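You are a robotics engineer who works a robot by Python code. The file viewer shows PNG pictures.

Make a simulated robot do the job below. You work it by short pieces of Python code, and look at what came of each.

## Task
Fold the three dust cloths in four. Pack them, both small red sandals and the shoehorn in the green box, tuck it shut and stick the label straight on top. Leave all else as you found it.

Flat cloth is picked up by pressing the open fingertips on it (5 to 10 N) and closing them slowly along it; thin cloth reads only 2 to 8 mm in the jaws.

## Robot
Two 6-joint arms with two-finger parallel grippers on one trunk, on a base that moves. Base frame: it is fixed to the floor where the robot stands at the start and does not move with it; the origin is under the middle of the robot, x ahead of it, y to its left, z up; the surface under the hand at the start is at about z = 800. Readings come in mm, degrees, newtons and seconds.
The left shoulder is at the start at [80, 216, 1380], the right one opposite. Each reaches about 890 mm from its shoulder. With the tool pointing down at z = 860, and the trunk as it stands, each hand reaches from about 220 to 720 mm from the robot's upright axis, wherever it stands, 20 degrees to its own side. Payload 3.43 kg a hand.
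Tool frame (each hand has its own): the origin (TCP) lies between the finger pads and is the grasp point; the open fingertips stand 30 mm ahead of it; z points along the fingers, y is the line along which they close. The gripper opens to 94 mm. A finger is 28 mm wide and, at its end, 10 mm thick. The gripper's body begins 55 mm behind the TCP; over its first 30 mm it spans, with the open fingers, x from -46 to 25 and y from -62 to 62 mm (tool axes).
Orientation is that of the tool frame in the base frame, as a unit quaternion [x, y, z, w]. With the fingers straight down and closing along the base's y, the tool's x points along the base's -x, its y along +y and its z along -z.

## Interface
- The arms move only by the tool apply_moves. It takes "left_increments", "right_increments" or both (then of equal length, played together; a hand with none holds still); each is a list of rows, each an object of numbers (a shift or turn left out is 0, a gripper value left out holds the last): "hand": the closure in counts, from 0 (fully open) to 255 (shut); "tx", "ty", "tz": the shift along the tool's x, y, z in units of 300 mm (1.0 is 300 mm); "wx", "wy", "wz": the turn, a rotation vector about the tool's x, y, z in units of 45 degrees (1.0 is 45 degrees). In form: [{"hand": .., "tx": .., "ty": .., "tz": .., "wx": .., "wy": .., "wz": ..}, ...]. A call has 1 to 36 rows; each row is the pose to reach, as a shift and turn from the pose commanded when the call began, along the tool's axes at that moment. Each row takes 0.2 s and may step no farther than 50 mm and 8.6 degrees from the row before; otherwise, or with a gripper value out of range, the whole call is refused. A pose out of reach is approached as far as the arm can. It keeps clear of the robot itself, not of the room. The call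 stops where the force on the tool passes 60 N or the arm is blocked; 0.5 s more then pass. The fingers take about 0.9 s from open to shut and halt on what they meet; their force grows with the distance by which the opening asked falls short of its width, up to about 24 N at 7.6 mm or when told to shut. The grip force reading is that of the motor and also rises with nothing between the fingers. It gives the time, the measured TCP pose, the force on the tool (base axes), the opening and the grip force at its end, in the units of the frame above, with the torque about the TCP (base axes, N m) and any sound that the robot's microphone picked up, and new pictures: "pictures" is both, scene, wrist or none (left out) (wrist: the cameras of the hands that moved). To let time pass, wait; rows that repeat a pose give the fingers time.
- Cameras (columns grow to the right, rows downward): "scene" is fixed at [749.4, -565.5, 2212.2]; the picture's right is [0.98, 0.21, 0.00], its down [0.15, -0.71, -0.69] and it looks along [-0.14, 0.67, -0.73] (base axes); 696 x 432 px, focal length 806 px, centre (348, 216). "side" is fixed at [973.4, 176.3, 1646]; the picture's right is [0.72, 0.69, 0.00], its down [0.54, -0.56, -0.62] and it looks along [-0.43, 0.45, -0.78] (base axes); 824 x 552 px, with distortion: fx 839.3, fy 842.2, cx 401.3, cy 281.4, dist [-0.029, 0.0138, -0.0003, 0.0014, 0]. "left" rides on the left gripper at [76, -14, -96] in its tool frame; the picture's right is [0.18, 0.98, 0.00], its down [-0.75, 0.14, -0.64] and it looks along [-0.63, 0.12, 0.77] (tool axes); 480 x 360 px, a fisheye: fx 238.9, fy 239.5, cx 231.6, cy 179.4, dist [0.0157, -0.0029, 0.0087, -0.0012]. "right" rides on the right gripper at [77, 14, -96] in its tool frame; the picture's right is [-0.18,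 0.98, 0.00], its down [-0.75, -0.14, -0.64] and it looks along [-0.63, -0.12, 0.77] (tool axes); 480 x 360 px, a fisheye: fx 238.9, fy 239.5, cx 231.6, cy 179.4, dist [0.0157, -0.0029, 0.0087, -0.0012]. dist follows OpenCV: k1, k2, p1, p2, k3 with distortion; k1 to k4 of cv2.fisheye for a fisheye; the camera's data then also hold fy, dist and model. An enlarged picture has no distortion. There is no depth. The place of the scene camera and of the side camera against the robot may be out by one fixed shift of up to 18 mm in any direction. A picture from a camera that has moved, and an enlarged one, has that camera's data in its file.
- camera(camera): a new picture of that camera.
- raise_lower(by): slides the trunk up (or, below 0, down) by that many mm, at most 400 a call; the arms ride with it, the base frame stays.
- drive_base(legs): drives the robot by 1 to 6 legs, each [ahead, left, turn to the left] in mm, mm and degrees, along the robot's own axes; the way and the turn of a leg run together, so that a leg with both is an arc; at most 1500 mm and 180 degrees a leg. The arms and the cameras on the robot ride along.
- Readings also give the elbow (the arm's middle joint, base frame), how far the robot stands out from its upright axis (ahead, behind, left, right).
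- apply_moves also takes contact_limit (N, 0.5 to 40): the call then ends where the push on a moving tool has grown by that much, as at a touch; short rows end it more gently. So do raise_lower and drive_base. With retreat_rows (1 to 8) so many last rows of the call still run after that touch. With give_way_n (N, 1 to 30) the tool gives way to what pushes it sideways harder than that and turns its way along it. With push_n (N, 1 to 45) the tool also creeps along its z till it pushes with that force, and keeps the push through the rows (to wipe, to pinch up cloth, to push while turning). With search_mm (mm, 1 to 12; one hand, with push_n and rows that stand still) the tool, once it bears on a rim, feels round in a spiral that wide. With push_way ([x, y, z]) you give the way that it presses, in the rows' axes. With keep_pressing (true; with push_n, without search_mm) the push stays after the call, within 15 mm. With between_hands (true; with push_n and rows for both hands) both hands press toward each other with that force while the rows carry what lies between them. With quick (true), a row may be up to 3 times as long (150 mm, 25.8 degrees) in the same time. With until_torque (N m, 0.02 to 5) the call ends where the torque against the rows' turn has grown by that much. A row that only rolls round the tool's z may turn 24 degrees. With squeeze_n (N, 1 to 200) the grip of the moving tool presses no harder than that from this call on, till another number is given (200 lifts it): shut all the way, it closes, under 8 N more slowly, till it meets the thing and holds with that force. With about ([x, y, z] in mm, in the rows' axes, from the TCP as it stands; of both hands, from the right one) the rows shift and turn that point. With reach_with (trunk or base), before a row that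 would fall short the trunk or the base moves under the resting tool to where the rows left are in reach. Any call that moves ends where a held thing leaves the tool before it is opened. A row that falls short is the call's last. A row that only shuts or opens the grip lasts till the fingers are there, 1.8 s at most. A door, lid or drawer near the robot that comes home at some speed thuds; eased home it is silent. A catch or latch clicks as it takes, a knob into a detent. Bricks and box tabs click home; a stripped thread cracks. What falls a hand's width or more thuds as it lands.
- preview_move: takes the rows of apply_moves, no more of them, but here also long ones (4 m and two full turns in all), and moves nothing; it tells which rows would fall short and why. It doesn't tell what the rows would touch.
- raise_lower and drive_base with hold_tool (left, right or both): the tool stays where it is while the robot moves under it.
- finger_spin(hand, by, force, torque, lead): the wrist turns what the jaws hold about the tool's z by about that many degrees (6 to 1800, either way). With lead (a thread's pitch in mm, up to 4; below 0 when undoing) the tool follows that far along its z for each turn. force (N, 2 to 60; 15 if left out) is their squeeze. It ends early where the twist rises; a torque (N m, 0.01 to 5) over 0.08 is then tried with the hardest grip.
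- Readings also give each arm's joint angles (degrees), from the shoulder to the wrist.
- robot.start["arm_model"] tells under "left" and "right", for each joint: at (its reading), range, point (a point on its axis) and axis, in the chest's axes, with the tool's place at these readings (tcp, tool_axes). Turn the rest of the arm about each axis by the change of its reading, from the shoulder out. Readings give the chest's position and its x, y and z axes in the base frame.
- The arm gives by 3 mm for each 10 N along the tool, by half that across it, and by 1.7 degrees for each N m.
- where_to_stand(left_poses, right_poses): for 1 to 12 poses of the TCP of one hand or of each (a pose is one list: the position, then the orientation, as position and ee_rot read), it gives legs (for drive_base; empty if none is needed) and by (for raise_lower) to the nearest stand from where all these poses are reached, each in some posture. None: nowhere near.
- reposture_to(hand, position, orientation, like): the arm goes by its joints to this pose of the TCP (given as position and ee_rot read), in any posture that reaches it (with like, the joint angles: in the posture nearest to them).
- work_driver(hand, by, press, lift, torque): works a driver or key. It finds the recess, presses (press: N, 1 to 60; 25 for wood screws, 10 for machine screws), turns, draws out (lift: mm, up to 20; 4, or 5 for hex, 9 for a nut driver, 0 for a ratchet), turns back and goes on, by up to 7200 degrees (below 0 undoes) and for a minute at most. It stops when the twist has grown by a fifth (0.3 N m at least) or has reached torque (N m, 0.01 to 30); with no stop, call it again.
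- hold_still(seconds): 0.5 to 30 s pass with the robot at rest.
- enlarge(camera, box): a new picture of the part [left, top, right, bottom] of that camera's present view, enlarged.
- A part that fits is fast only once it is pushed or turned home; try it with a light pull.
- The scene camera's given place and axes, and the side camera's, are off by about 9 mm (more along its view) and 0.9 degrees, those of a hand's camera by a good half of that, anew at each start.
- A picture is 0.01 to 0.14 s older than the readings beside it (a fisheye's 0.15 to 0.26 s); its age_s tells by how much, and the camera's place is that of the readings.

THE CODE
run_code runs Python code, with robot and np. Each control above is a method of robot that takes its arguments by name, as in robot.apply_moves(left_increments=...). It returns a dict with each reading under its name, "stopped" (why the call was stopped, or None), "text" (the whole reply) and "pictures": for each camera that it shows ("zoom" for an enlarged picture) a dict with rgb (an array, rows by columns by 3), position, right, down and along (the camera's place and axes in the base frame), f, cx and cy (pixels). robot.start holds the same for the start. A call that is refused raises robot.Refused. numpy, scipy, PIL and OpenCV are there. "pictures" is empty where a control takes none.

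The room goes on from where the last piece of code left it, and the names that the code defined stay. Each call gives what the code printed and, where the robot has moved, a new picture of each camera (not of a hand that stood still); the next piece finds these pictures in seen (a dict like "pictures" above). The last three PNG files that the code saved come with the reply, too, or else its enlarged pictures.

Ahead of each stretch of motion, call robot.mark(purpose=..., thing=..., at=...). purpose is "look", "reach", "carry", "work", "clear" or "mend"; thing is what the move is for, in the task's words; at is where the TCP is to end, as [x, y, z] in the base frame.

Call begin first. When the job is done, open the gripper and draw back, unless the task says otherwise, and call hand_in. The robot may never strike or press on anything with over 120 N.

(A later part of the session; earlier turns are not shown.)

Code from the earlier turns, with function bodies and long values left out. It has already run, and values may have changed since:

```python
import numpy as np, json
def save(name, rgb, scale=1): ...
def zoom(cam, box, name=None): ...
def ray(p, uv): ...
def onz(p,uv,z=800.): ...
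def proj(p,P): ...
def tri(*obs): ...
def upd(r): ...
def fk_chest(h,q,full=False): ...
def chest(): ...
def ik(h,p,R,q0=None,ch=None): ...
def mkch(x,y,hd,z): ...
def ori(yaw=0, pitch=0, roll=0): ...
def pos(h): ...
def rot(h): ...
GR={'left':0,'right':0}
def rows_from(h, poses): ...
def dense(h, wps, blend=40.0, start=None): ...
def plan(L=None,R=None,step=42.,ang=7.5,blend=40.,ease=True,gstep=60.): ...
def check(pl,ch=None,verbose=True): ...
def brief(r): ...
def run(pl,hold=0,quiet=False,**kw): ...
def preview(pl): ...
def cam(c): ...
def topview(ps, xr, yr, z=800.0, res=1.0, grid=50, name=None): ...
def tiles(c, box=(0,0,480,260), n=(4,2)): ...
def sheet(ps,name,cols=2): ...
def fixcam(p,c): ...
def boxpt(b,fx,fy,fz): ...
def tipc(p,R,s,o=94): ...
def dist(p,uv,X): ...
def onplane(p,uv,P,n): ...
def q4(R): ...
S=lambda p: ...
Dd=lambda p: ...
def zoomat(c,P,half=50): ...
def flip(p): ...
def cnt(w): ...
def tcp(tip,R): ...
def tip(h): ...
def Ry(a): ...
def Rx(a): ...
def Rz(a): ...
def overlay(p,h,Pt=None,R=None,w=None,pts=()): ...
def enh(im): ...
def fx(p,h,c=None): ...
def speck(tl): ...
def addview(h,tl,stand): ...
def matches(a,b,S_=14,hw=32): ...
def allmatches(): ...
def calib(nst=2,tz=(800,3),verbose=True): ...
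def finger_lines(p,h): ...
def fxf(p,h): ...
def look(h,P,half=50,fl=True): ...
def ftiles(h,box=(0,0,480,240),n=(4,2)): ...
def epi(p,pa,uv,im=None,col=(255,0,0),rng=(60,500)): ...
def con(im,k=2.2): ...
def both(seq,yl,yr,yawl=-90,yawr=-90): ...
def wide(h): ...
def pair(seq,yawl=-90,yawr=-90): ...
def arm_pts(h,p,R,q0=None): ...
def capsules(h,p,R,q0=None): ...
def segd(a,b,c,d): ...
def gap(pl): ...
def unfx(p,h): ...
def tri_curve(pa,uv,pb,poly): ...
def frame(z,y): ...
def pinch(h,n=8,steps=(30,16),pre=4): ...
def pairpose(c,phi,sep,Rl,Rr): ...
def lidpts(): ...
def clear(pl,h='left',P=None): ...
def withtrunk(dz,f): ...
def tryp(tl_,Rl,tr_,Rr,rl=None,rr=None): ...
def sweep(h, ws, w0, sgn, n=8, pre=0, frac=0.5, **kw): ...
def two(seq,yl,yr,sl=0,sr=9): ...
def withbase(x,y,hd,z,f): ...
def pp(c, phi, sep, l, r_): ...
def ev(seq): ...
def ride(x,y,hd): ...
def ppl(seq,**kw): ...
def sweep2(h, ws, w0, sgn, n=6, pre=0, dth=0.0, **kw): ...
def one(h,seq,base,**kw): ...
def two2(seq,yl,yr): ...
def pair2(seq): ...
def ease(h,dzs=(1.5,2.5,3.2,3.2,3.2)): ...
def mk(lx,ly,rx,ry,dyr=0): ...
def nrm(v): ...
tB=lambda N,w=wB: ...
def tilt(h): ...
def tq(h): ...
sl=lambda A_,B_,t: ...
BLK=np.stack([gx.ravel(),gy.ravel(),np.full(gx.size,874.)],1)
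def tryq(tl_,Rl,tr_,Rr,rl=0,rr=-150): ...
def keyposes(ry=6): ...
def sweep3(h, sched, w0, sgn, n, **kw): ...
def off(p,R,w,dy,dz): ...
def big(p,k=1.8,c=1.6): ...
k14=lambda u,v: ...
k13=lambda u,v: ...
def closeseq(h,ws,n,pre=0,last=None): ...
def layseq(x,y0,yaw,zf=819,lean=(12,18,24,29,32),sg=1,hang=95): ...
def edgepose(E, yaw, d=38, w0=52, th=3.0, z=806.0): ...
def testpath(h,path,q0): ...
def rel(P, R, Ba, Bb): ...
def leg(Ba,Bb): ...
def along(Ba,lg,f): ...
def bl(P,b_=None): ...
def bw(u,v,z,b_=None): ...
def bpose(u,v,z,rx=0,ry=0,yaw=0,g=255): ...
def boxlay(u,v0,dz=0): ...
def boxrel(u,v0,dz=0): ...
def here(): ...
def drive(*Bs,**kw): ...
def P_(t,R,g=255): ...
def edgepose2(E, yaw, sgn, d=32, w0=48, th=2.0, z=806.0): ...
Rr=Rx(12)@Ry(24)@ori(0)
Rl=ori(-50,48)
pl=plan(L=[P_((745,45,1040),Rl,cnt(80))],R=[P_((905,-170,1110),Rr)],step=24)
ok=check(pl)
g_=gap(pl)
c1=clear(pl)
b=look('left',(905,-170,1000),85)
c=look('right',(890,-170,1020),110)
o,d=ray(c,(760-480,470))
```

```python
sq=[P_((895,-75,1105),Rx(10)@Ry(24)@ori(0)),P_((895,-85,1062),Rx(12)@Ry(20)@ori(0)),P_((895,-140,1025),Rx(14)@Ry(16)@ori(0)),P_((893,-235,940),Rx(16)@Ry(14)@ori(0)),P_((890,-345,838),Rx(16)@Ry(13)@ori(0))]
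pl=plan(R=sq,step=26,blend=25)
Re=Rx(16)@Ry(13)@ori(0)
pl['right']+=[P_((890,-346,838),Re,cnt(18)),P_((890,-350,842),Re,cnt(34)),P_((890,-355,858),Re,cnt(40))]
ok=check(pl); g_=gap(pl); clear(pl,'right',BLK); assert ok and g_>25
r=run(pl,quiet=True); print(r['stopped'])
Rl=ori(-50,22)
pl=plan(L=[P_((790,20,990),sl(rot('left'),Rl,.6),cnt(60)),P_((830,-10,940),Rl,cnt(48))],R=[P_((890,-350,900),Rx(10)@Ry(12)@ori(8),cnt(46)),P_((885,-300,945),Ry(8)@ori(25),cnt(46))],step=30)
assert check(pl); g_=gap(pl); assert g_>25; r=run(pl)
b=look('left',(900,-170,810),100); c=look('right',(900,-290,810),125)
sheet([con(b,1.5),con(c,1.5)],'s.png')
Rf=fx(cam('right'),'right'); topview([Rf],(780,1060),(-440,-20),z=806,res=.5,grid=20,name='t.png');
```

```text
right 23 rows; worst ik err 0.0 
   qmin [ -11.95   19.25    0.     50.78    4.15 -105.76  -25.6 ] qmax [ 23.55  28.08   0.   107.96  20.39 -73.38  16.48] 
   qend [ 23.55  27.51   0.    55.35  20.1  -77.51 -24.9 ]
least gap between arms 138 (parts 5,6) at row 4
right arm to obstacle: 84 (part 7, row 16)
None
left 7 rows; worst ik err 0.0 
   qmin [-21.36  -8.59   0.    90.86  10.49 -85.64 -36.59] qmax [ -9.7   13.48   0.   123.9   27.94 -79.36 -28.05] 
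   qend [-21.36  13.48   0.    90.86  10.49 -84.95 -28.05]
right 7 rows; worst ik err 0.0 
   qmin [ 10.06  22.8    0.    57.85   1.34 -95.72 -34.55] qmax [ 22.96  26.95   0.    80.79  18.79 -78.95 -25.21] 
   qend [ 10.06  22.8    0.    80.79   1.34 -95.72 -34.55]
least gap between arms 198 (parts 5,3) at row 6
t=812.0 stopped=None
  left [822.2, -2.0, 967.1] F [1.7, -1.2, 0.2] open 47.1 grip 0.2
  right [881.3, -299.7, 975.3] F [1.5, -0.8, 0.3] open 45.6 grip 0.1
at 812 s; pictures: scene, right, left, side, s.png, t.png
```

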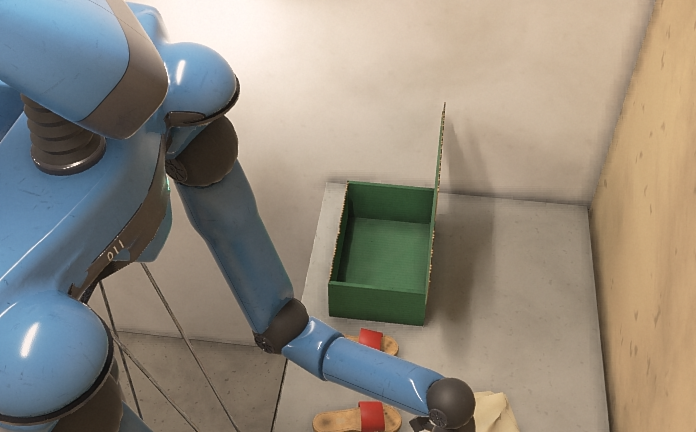

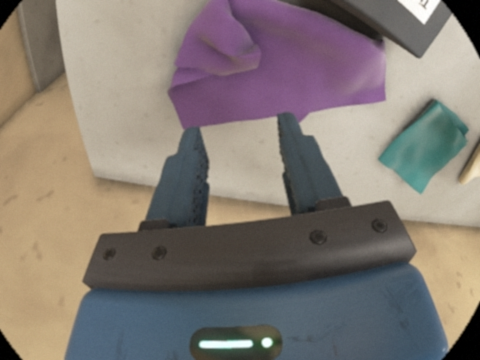

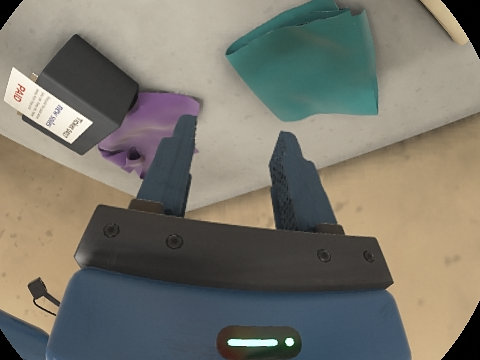

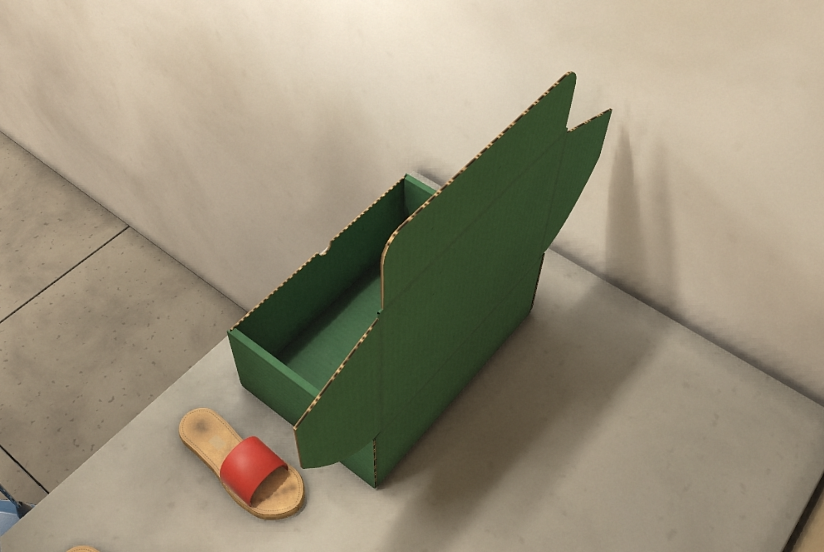

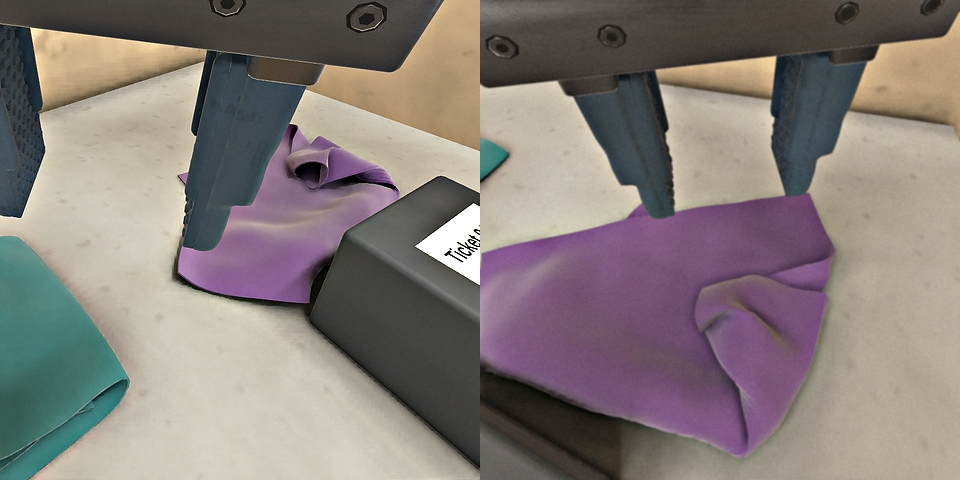

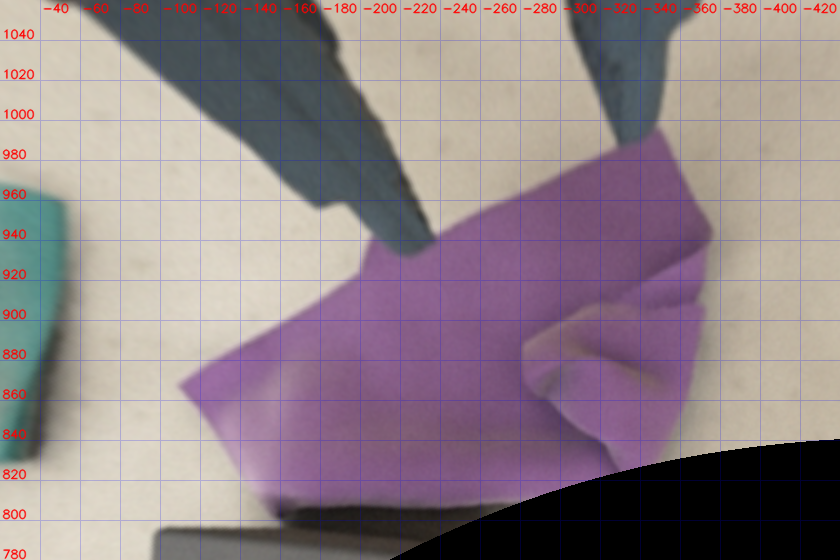

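```python
def t2(c,phi,sep,ln,lf,st,nearhand):
    # near hand ori(phi), far hand ori(phi+180); ln, lf: (Rx,Ry) leans in the cloth's axes
    Z=Rz(phi); d=Z@np.array([sep/2,0,0]); c=np.array(c,float)
    Rn=Z@Rx(ln[0])@Ry(ln[1])@ori(0); Rf_=Z@Rx(lf[0])@Ry(lf[1])@ori(180)
    if nearhand=='left': f=lambda:tryq(c-d,Rn,c+d,Rf_,rl=20,rr=-150)
    else: f=lambda:tryq(c+d,Rf_,c-d,Rn,rl=-130,rr=0)
    withbase(*st,f)
for hd in (-10,-20,-30):
    for phi in (5,20):
        print('right near',hd,phi); t2((890,-215,808),phi,96,(20,14),(0,0),(287,0,hd,1250),'right')
for hd in (0,-12):
    for phi in (0,-15,-30):
        print('left near',hd,phi); t2((900,-215,808),phi,96,(-22,14),(0,0),(287,0,hd,1260),'left')
```

```text
right near -10 5
   ['l e17 q4 12 q7 -138', 'r e0 q4 93 q7 -4'] gap 15 lid 274 blkR 13 blkL 98
right near -10 20
   ['l e9 q4 12 q7 -123', 'r e0 q4 86 q7 -20'] gap 15 lid 272 blkR 24 blkL 95
right near -20 5
   ['l e0 q4 39 q7 -137', 'r e0 q4 83 q7 -5'] gap 15 lid 263 blkR 13 blkL 98
right near -20 20
   ['l e0 q4 45 q7 -123', 'r e0 q4 75 q7 -21'] gap 15 lid 258 blkR 24 blkL 95
right near -30 5
   ['l e0 q4 59 q7 -138', 'r e0 q4 72 q7 -6'] gap 15 lid 264 blkR 13 blkL 98
right near -30 20
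   ['l e0 q4 63 q7 -124', 'r e0 q4 62 q7 -23'] gap 15 lid 261 blkR 24 blkL 95
left near 0 0
   ['l e0 q4 70 q7 42', 'r e37 q4 62 q7 -172'] gap -29 lid 262 blkR 80 blkL 15
left near 0 -15
   ['l e0 q4 68 q7 24', 'r e0 q4 63 q7 -166'] gap 11 lid 249 blkR 79 blkL 19
left near 0 -30
   ['l e0 q4 62 q7 6', 'r e0 q4 65 q7 -152'] gap 16 lid 238 blkR 76 blkL 32
left near -12 0
   ['l e0 q4 83 q7 44', 'r e31 q4 39 q7 -172'] gap -18 lid 254 blkR 109 blkL 15
left near -12 -15
   ['l e0 q4 82 q7 26', 'r e0 q4 41 q7 -165'] gap 16 lid 244 blkR 106 blkL 19
left near -12 -30
   ['l e0 q4 78 q7 9', 'r e0 q4 44 q7 -151'] gap 16 lid 234 blkR 101 blkL 32
at 812 s; pictures: none, as the robot has not moved
```

```python
A_=np.array([867.,-109]); C_=np.array([996.,-348]); u_=nrm(np.r_[A_-C_,0])[:2]
tl,Rl=edgepose2(A_-15*u_,-61.5,-1,d=27,w0=42,th=1.0,z=925); tr,Rr=edgepose2(C_+15*u_,118.5,1,d=27,w0=42,th=1.0,z=925); print(tl,tr)
robot.mark(purpose='mend',thing='purple dust cloth, two corners',at=[float(v) for v in (tl[0],tl[1],833)])
r=upd(robot.raise_lower(by=-100,hold_tool='both')); brief(r); print(r['chest position'])
pl=plan(L=[P_(tl,Rl,cnt(42))],R=[P_(tr,Rr,cnt(42))],step=30)
ok=check(pl); g_=gap(pl); assert ok and g_>25
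r=run(pl,quiet=True); print(r['stopped'])
r=upd(robot.raise_lower(by=-88)); brief(r); print(r['chest position'],tip('left'),tip('right'))
a=look('left',(867,-120,803),60); b=look('right',(990,-340,803),60)
sheet([overlay(dict(a,rgb=con(a,1.5)),'left',tl*[1,1,0]+[0,0,802],Rl,42),overlay(dict(b,rgb=con(b,1.5)),'right',tr*[1,1,0]+[0,0,802],Rr,42)],'s.png')
```

```text
[ 868.85 -125.06  924.63] [ 983.6  -337.66  924.63]
t=814.1 stopped=None
  left [822.5, -2.0, 967.6] F [0.3, 0.7, 1.5] open 47.1 grip 0.1
  right [881.7, -299.9, 975.5] F [2.2, -0.8, 1.3] open 45.6 grip 0.0
[287.0, -1.2, 1359.0]
left 14 rows; worst ik err 0.0 
   qmin [ -33.97   18.74    0.     53.54    0.9  -104.55  -27.64] qmax [ -21.98   46.9     0.    102.01   10.39 -100.9   -24.66] 
   qend [ -33.97   46.9     0.     53.54    0.9  -100.9   -27.64]
right 14 rows; worst ik err 0.0 
   qmin [  10.27   27.84    0.     42.11   -0.64 -111.47 -129.45] qmax [ 11.44  52.8    0.    91.24   2.74 -95.68 -37.8 ] 
   qend [  11.17   52.8     0.     42.11   -0.64  -95.68 -129.45]
least gap between arms 87 (parts 1,1) at row 13
None
t=819.0 stopped=None
  left [868.3, -124.8, 866.3] F [1.5, 0.2, 0.9] open 41.1 grip 0.0
  right [983.1, -337.6, 866.6] F [0.6, -1.4, -1.3] open 42.6 grip 0.0
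[286.5, -1.0, 1271.0] [ 867.92 -124.85  836.3 ] [ 982.62 -337.94  836.61]
at 819 s; pictures: scene, right, left, side, s.png
```

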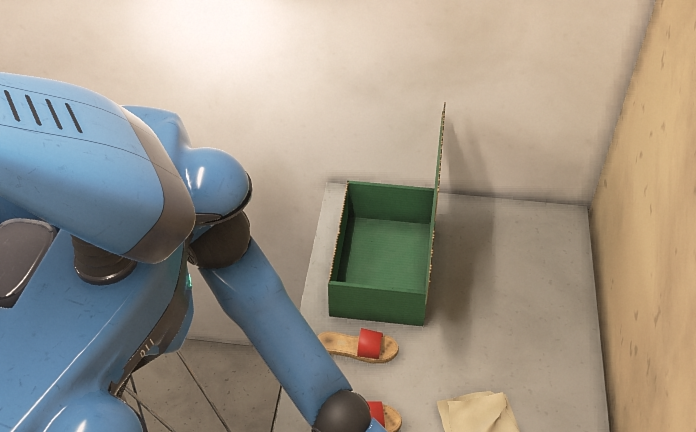

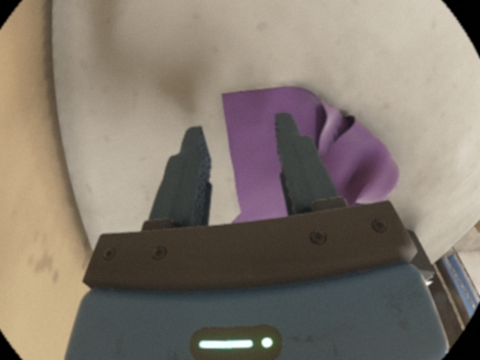

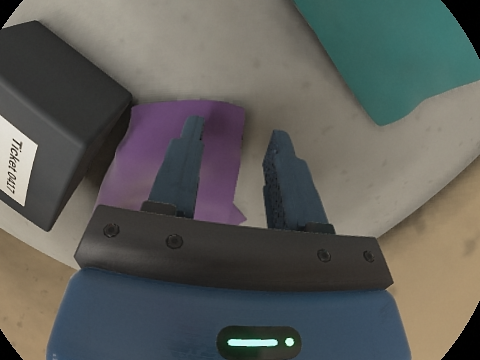

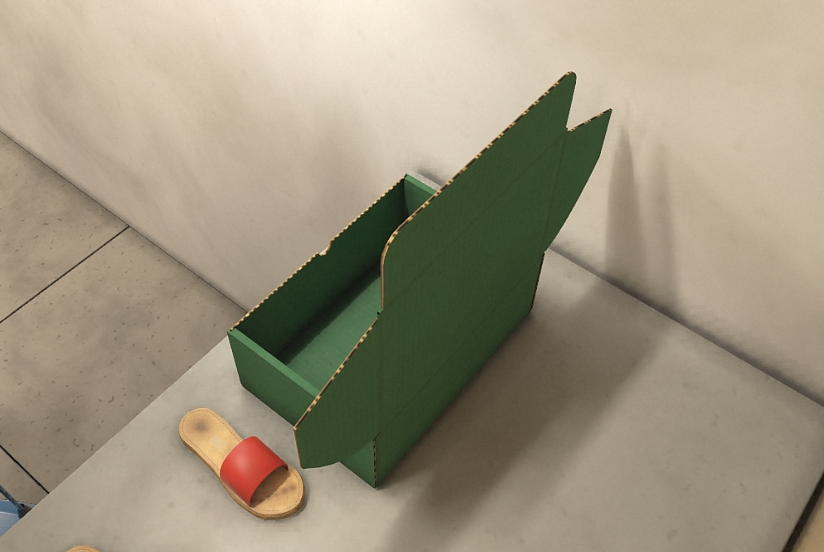

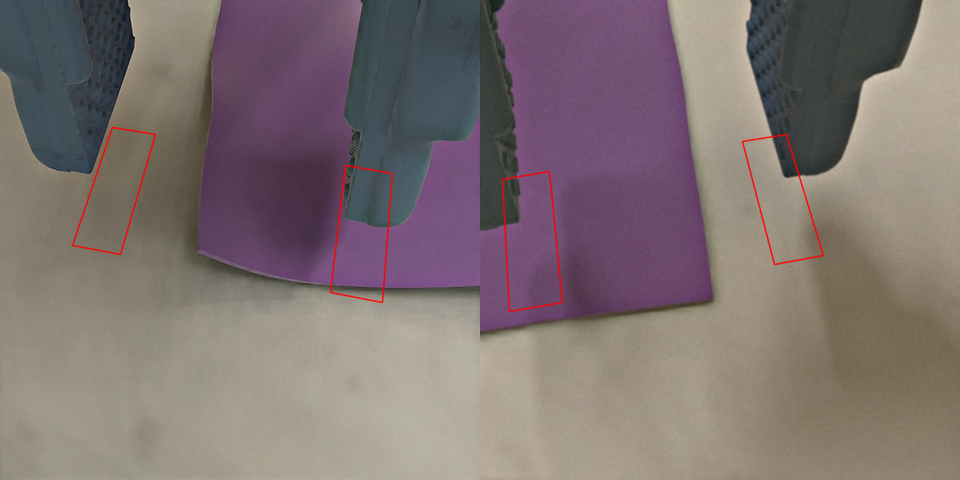

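```python
tl2=tl*[1,1,0]+[0,0,805]; tr2=tr*[1,1,0]+[0,0,805]
run(plan(L=[P_(tl2,Rl,cnt(42))],R=[P_(tr2,Rr,cnt(42))],step=20),quiet=True)
sch=[(42,1.),(42,1.),(42,1.),(36,1.1),(30,1.3),(24,1.5),(18,1.8),(12,2.2),(7,2.5)]
r=sweep3('right',sch,42,1,11)
r=upd(robot.apply_moves(right_increments=[dict(tx=0.,hand=255)],push_n=6)); GR['right']=255; brief(r)
r=sweep3('left',sch,42,-1,10)
r=upd(robot.apply_moves(left_increments=[dict(tx=0.,hand=255)],push_n=6)); GR['left']=255; brief(r)
a=look('left',tip('left')+[0,0,8],45); b=look('right',tip('right')+[0,0,8],45); sheet([con(a,1.5),con(b,1.5)],'s.png')
```

```text
t=822.7 stopped=stopped in row 9 (right hand): the held thing left the tool; the commanded pose is now the measured one
  left [869.3, -124.6, 834.3] F [1.8, -0.1, 1.0] open 41.1 grip 0.0
  right [973.6, -344.6, 832.2] F [-0.7, -1.4, 2.4] open 6.9 grip 0.1
  tip [ 972.81 -345.11  802.21] tilt 1.79 [ 0.47 -0.11  0.55]
t=823.4 stopped=None
  left [869.0, -124.2, 834.6] F [1.6, -0.2, 0.2] open 41.1 grip 0.0
  right [973.4, -344.4, 832.2] F [-0.5, -1.1, 6.1] open 2.4 grip 19.6
t=825.5 stopped=None
  left [855.6, -132.6, 831.6] F [3.0, 1.6, 9.6] open 10.2 grip 9.7
  right [972.8, -344.2, 832.2] F [0.5, -1.6, 5.8] open 2.4 grip 20.1
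  tip [ 854.66 -133.58  801.63] tilt -2.46 [ 0.27 -0.07  0.09]
t=826.4 stopped=None
  left [855.6, -132.5, 833.1] F [2.9, 1.8, 10.6] open 6.6 grip 15.8
  right [972.7, -344.2, 832.2] F [0.8, -1.4, 5.5] open 2.4 grip 19.6
at 826 s; pictures: scene, right, left, side, s.png
```

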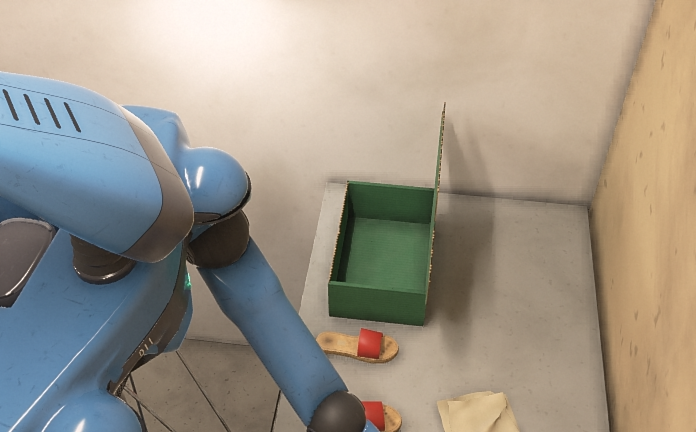

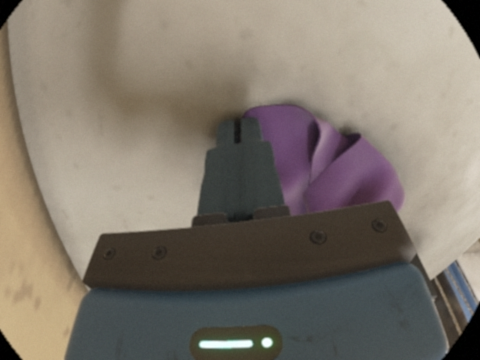

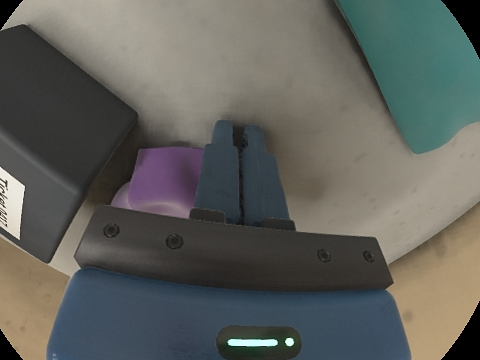

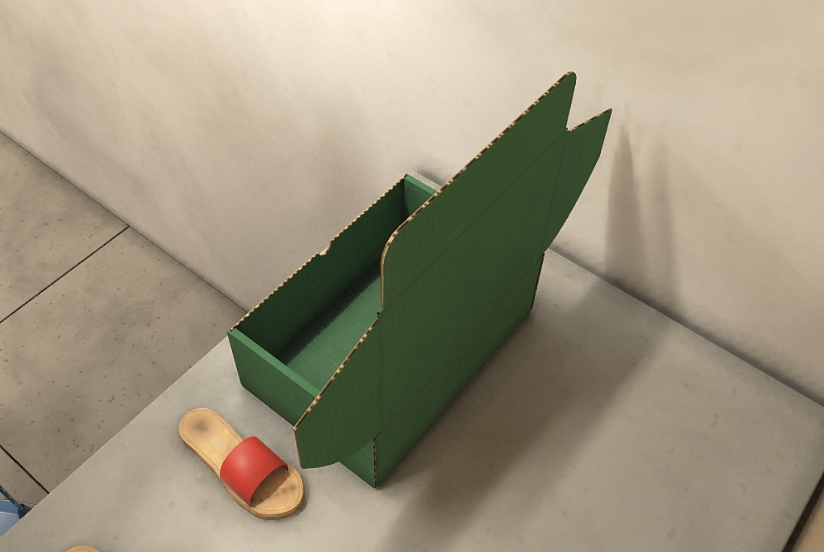

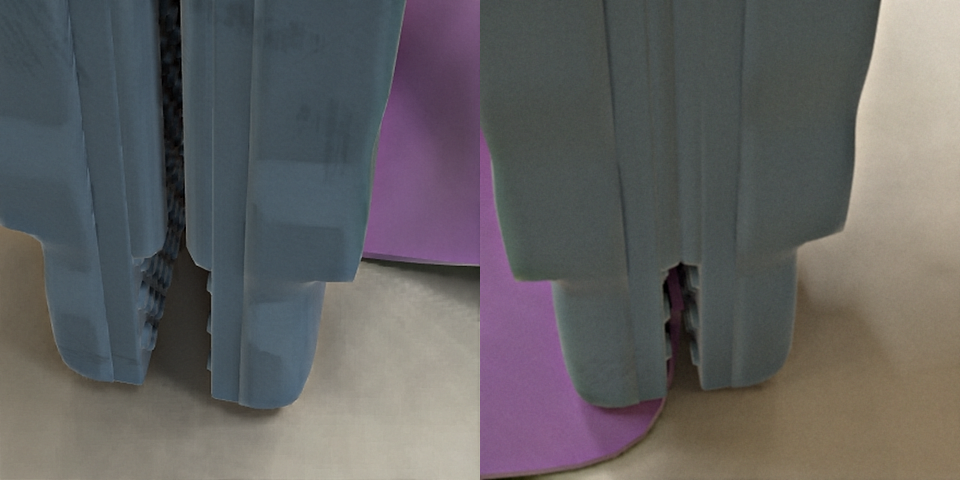

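```python
Rl=rot('left'); t_=tip('left')
run({'left':[P_(t_+[0,0,10],Rl,cnt(20)),P_(t_+[2,-2,24],Rl,cnt(42)),P_(t_+[4,-4,30],Rl,cnt(42))]},quiet=True)
a=look('left',(865,-150,803),70); save('s.png',con(a,1.5))
Lf=fx(cam('left'),'left'); topview([Lf],(780,960),(-240,-60),z=805,res=.3,grid=20,name='t.png');
```

```text
at 828 s; pictures: scene, left, side, s.png, t.png
```

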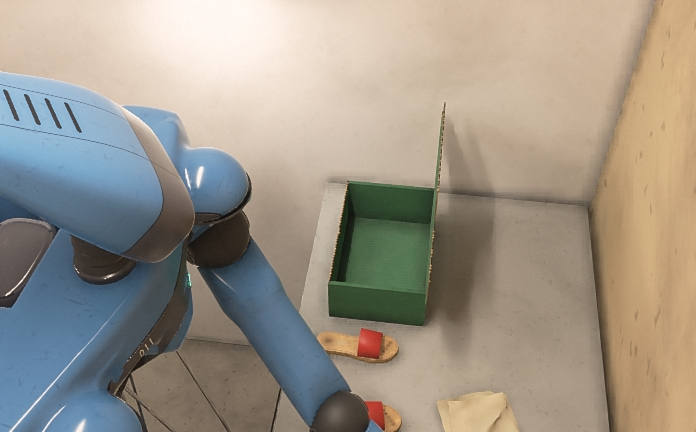

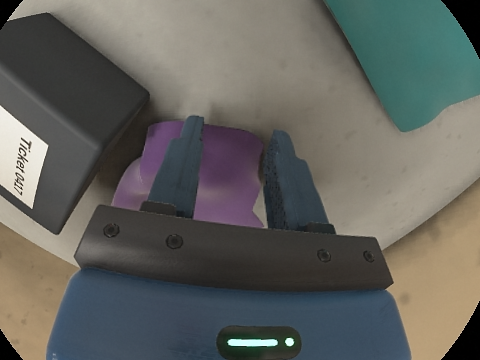

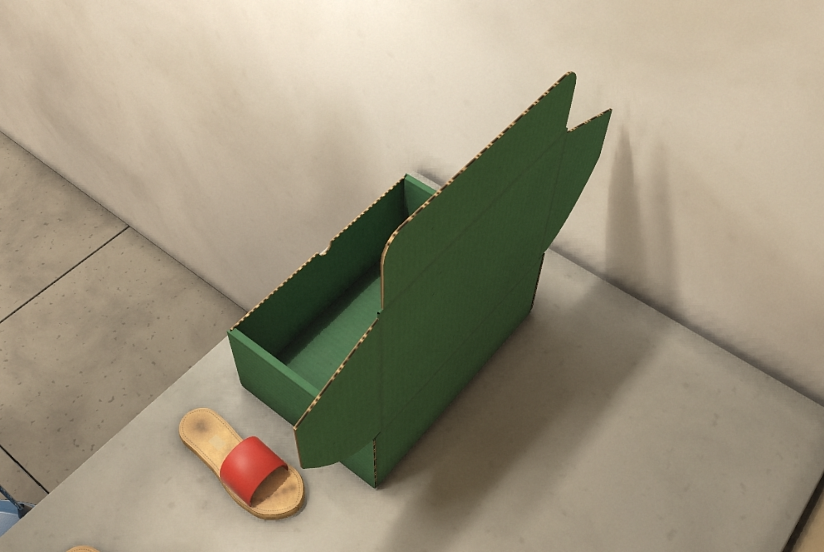

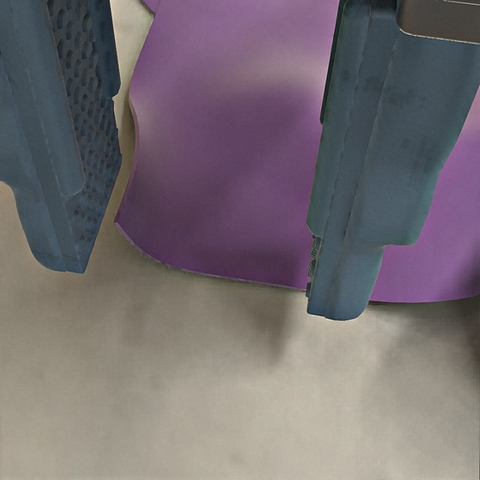

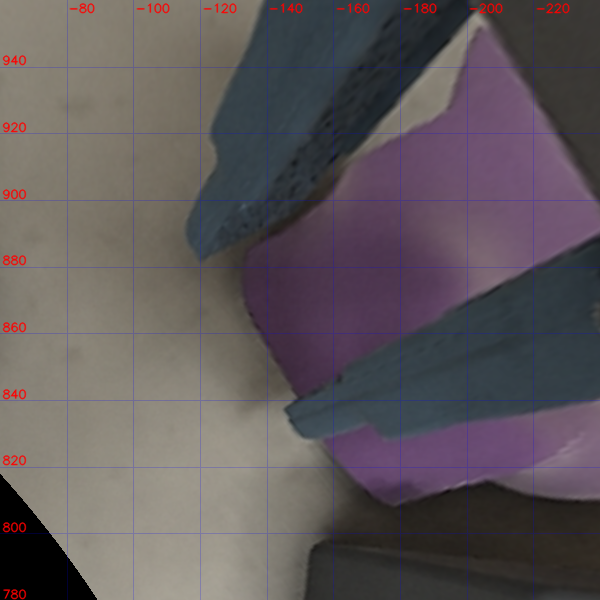

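```python
tl,Rl=edgepose2((887.5,-144),-61.5,-1,d=27,w0=40,th=1.0,z=806)
pl=plan(L=[P_(tl+[0,0,20],Rl,cnt(40)),P_(tl,Rl,cnt(40))],step=20); ok=check(pl); g_=gap(pl); clear(pl,'left',BLK); assert ok and g_>25
run(pl,quiet=True)
sch=[(40,1.),(40,1.),(34,1.1),(28,1.3),(22,1.6),(16,1.9),(10,2.2)]
r=sweep3('left',sch,40,-1,9)
r=upd(robot.apply_moves(left_increments=[dict(tx=0.,hand=255)],push_n=4)); GR['left']=255; brief(r)
a=look('left',tip('left')+[0,0,8],45); sheet([con(a,1.5)],'s.png',1)
```

```text
left 4 rows; worst ik err 0.0 
   qmin [-35.01  48.63   0.    32.58   0.9  -97.92 -26.82] qmax [-34.89  54.72   0.    48.41   1.99 -87.8  -26.73] 
   qend [-35.01  54.72   0.    32.58   0.9  -87.8  -26.81]
least gap between arms 73 (parts 1,1) at row 2
left arm to obstacle: 34 (part 4, row 3)
t=831.1 stopped=None
  left [869.6, -154.5, 831.9] F [5.1, 0.4, 8.6] open 12.3 grip 6.3
  right [972.8, -344.2, 832.2] F [0.7, -1.4, 6.2] open 2.4 grip 20.1
  tip [ 868.86 -155.04  801.91] tilt -1.73 [0.55 0.27 0.05]
t=833.3 stopped=None
  left [868.6, -155.4, 838.4] F [-0.5, -1.0, 7.3] open 3.3 grip 23.5
  right [972.6, -344.3, 832.2] F [1.3, -1.1, 5.0] open 2.4 grip 20.0
at 833 s; pictures: scene, left, side, s.png
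```

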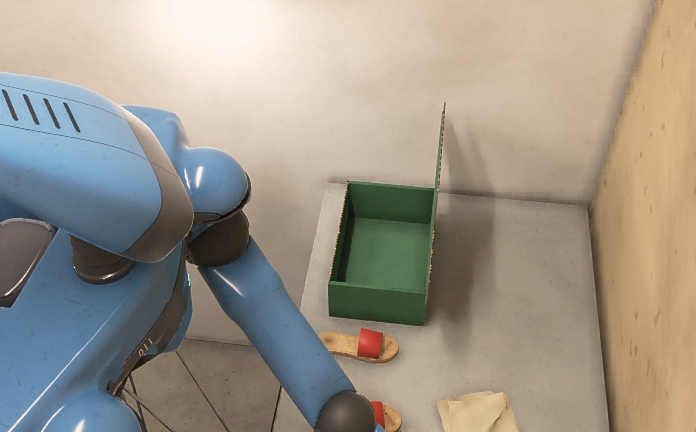

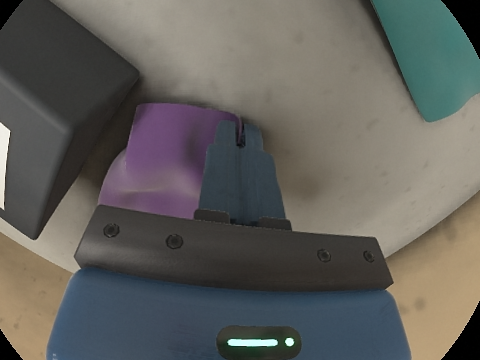

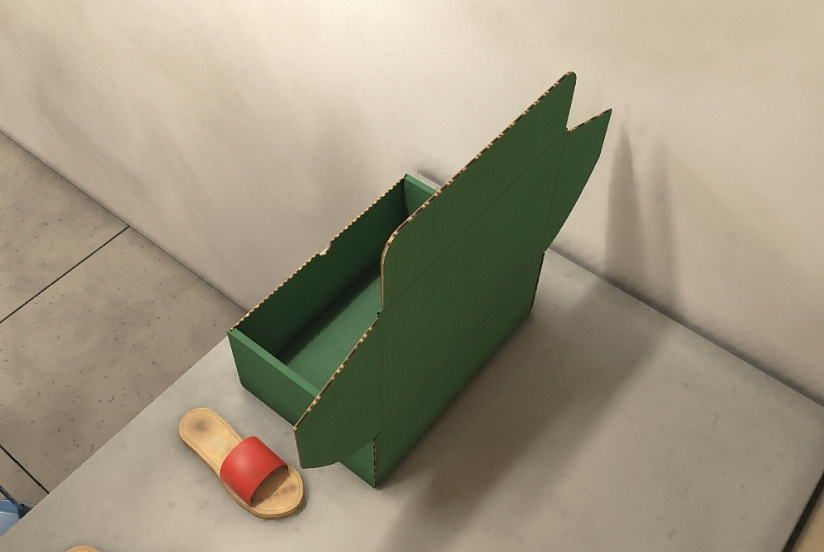

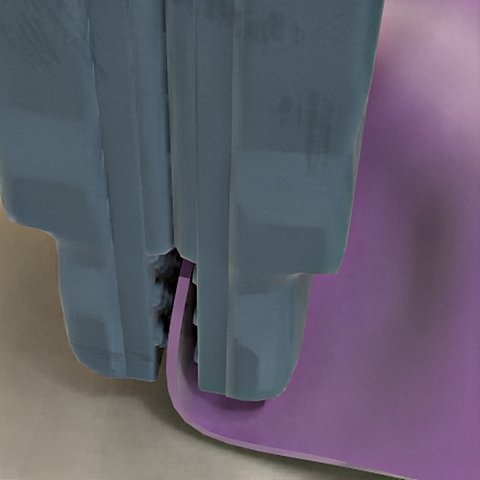

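```python
def hem(c,phi,sep,pitch,ll=0,lr=0):
    Z=Rz(phi); d=Z@np.array([0,sep/2,0]); c=np.array(c,float)
    return c+d,Z@Ry(pitch)@Rx(-ll)@ori(-90),c-d,Z@Ry(pitch)@Rx(lr)@ori(90)
def hpl(seq,g=255,**kw):
    L=[];R=[]
    for s in seq:
        a,Rl,b,Rr=hem(*s); L.append((tcp(a,Rl),Rl,g)); R.append((tcp(b,Rr),Rr,g))
    return plan(L=L,R=R,**kw)
pl=hpl([((920,-240,880),20,224,8),((915,-215,990),5,232,30),((895,-200,1095),-8,236,46)],step=26)
ok=check(pl); g_=gap(pl); c1=clear(pl); assert ok and g_>25 and c1>35
robot.mark(purpose='mend',thing='purple dust cloth, spread and refold',at=[float(v) for v in pl['left'][-1][0]])
r=run(pl)
```

```text
left 13 rows; worst ik err 0.0 
   qmin [ -37.89   39.6     0.     42.44  -21.27 -105.87  -74.37] qmax [-36.11  51.     0.   106.1    0.5  -93.21 -26.95] 
   qend [ -36.13   39.66    0.    106.1   -20.12 -102.59  -74.37]
right 13 rows; worst ik err 0.0 
   qmin [  12.18   29.01    0.     45.88   -0.37 -113.82 -129.2 ] qmax [ 16.01  48.73   0.   130.54  10.78 -94.55 -91.75] 
   qend [  12.89   29.13    0.    130.54    3.61 -113.82  -91.75]
least gap between arms 69 (parts 1,1) at row 0
left arm to obstacle: 253 (part 0, row 12)
t=836.9 stopped=None
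  left [891.9, -80.9, 1112.6] F [0.5, 0.0, 0.7] open 2.1 grip 23.8
  right [859.2, -314.6, 1113.6] F [1.0, -3.2, -1.2] open 2.4 grip 19.6
at 837 s; pictures: scene, right, left, side
```

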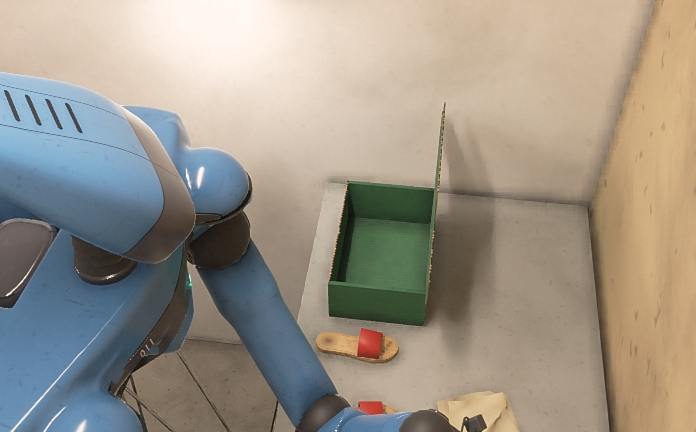

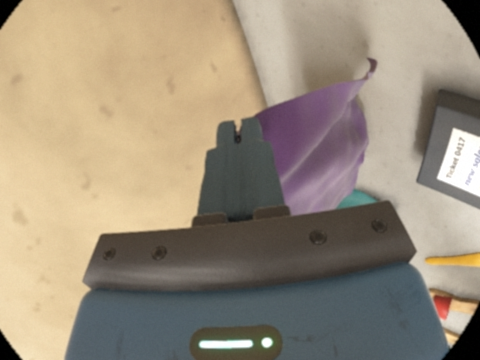

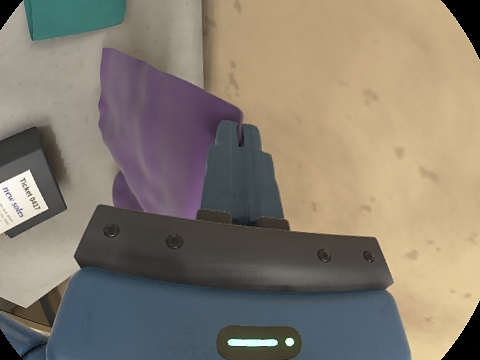

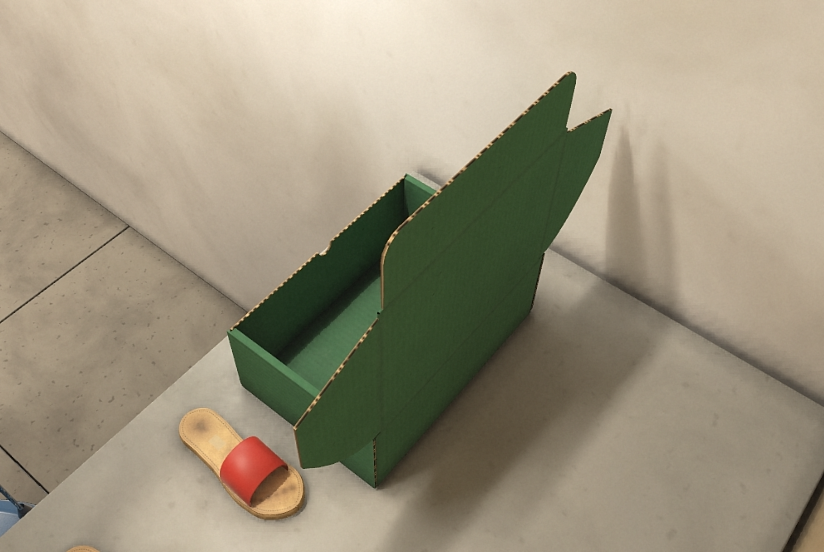

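```python
a=zoom('right',[325,40,405,120]); b=zoom('left',[70,25,150,105]); a=fx(a,'right'); b=fx(b,'left')
c=fx(zoom('left',[80,130,180,230]),'left'); d=fx(zoom('right',[300,110,400,210]),'right')
sheet([con(x,1.6) for x in (a,b,c,d)],'s.png'); print(tip('left'),tip('right'))
```

```text
[ 913.22  -83.77 1091.69] [ 880.4  -317.62 1092.59]
at 840 s; pictures: s.png
```

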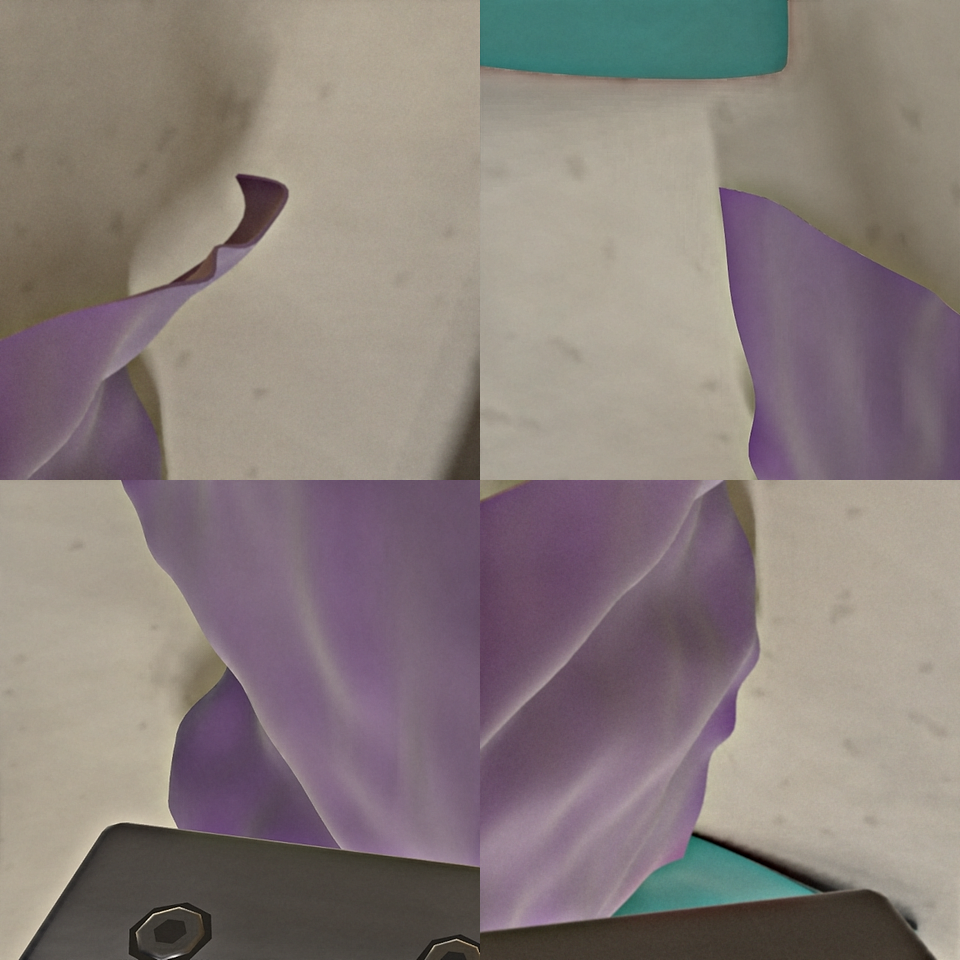

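```python
for z in (835,850,865): print(z,onz(b,(240,188),z),onz(a,(287,190),z))
def cx(x,z,y=-200,phi=-8): return np.array([895,y,z])+Rz(phi)@np.array([x-895,0,0])
seq=[(cx(968,1080),-8,236,46),(cx(962,1046),-8,237,44),(cx(935,1030),-8,237,43),(cx(880,985),-8,237,40),(cx(830,934),-8,237,36),(cx(827,917),-8,237,33),(cx(850,898),-8,237,28),(cx(888,868),-8,237,20),(cx(916,836),-8,237,13)]
pl=hpl(seq,step=20,blend=12)
ok=check(pl); g_=gap(pl); c1=clear(pl,'right',BLK); c2=clear(pl,'left',BLK)
```

```text
835 [920.62 -69.93 835.  ] [ 866.62 -306.86  835.  ]
850 [916.2  -66.44 850.  ] [ 862.43 -310.01  850.  ]
865 [911.78 -62.95 865.  ] [ 858.24 -313.15  865.  ]
left 22 rows; worst ik err 0.0 
   qmin [ -38.02   22.12    0.     59.84  -19.87 -101.09  -74.19] qmax [-29.95  44.74   0.   107.49  -4.76 -90.66 -66.95] 
   qend [-29.95  42.94   0.    59.84  -4.76 -90.66 -68.89]
right 22 rows; worst ik err 0.0 
   qmin [  11.66    6.31    0.     91.      0.77 -112.54  -93.64] qmax [  13.42   32.9     0.    130.93    3.38 -101.72  -91.64] 
   qend [  11.66   25.12    0.     91.      0.77 -103.13  -93.12]
least gap between arms 128 (parts 5,5) at row 0
right arm to obstacle: 42 (part 7, row 15)
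left arm to obstacle: 82 (part 4, row 19)
at 840 s; pictures: none, as the robot has not moved
```

```python
assert ok and g_>25 and c1>25
r=run(pl)
Lf=fx(cam('left'),'left'); Rf=fx(cam('right'),'right')
topview([Rf,Lf],(780,1020),(-380,0),z=803,res=.5,grid=20,name='t.png'); print(tip('left'),tip('right'))
```

```text
t=845.1 stopped=None
  left [924.4, -84.0, 865.6] F [1.7, -0.6, 1.5] open 2.1 grip 23.8
  right [893.4, -319.4, 866.2] F [1.3, 0.1, -0.8] open 2.4 grip 20.1
[931.14 -84.94 836.38] [ 900.18 -320.38  836.99]
at 845 s; pictures: scene, right, left, side, t.png
```

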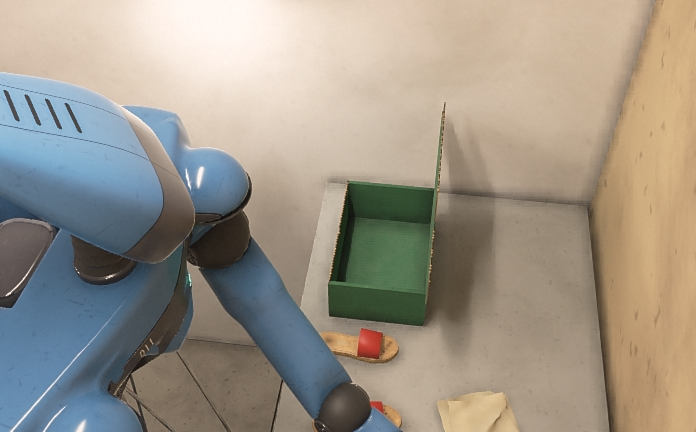

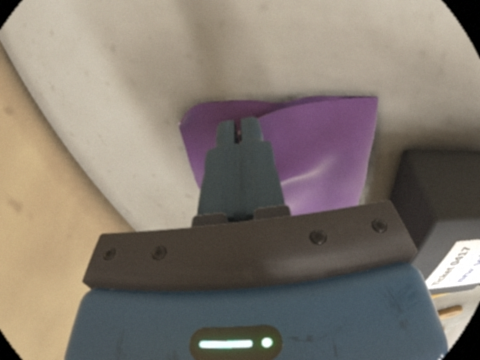

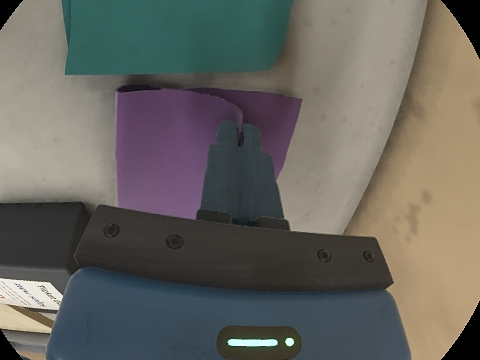

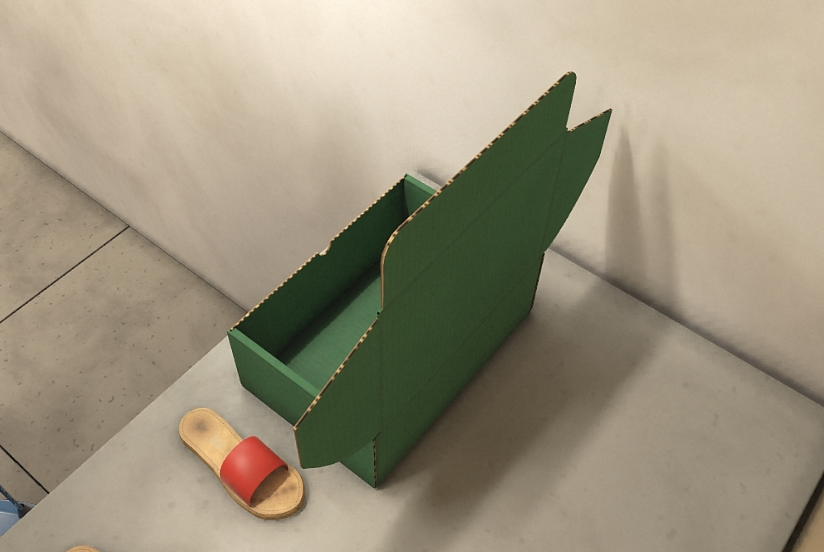

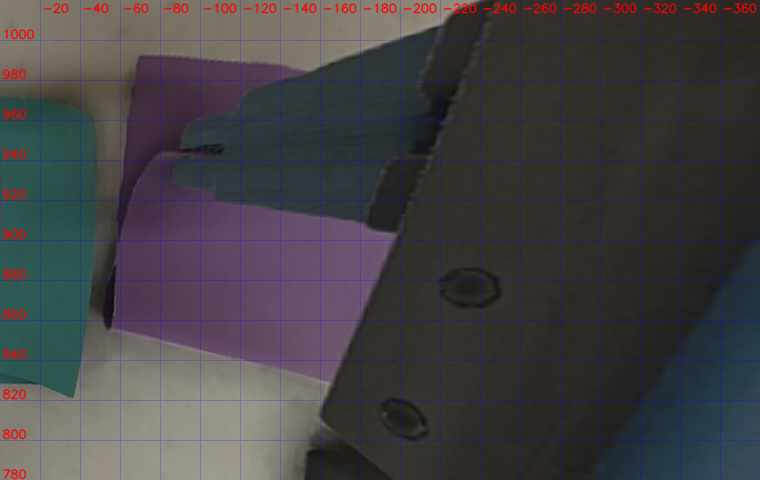

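```python
print('L corner',onz(Lf,(302,99),801),'crease',onz(Lf,(116,92),806),onz(Lf,(118,215),806))
print('R corner',onz(Rf,(180,126),812),onz(Rf,(180,126),801),onz(Rf,(198,104),801),onz(Rf,(260,101),801),onz(Rf,(196,185),801),'crease',onz(Rf,(378,96),806),onz(Rf,(364,198),806))
a=look('right',(930,-335,805),45); b=look('right',(810,-310,805),45); c=look('left',(860,-60,805),45)
sheet([con(x,1.6) for x in (a,b,c)],'s.png',3)
topview([Rf],(760,1020),(-380,-160),z=803,res=.4,grid=20,name='t.png');
```

```text
L corner [994.54 -70.71 801.  ] crease [857.09 -54.76 806.  ] [ 827.71 -174.58  806.  ]
R corner [ 952.36 -325.81  812.  ] [ 960.03 -321.1   801.  ] [ 935.95 -335.99  801.  ] [ 888.57 -327.88  801.  ] [ 974.05 -255.03  801.  ] crease [ 806.18 -322.14  806.  ] [ 814.95 -227.33  806.  ]
at 845 s; pictures: s.png, t.png
```

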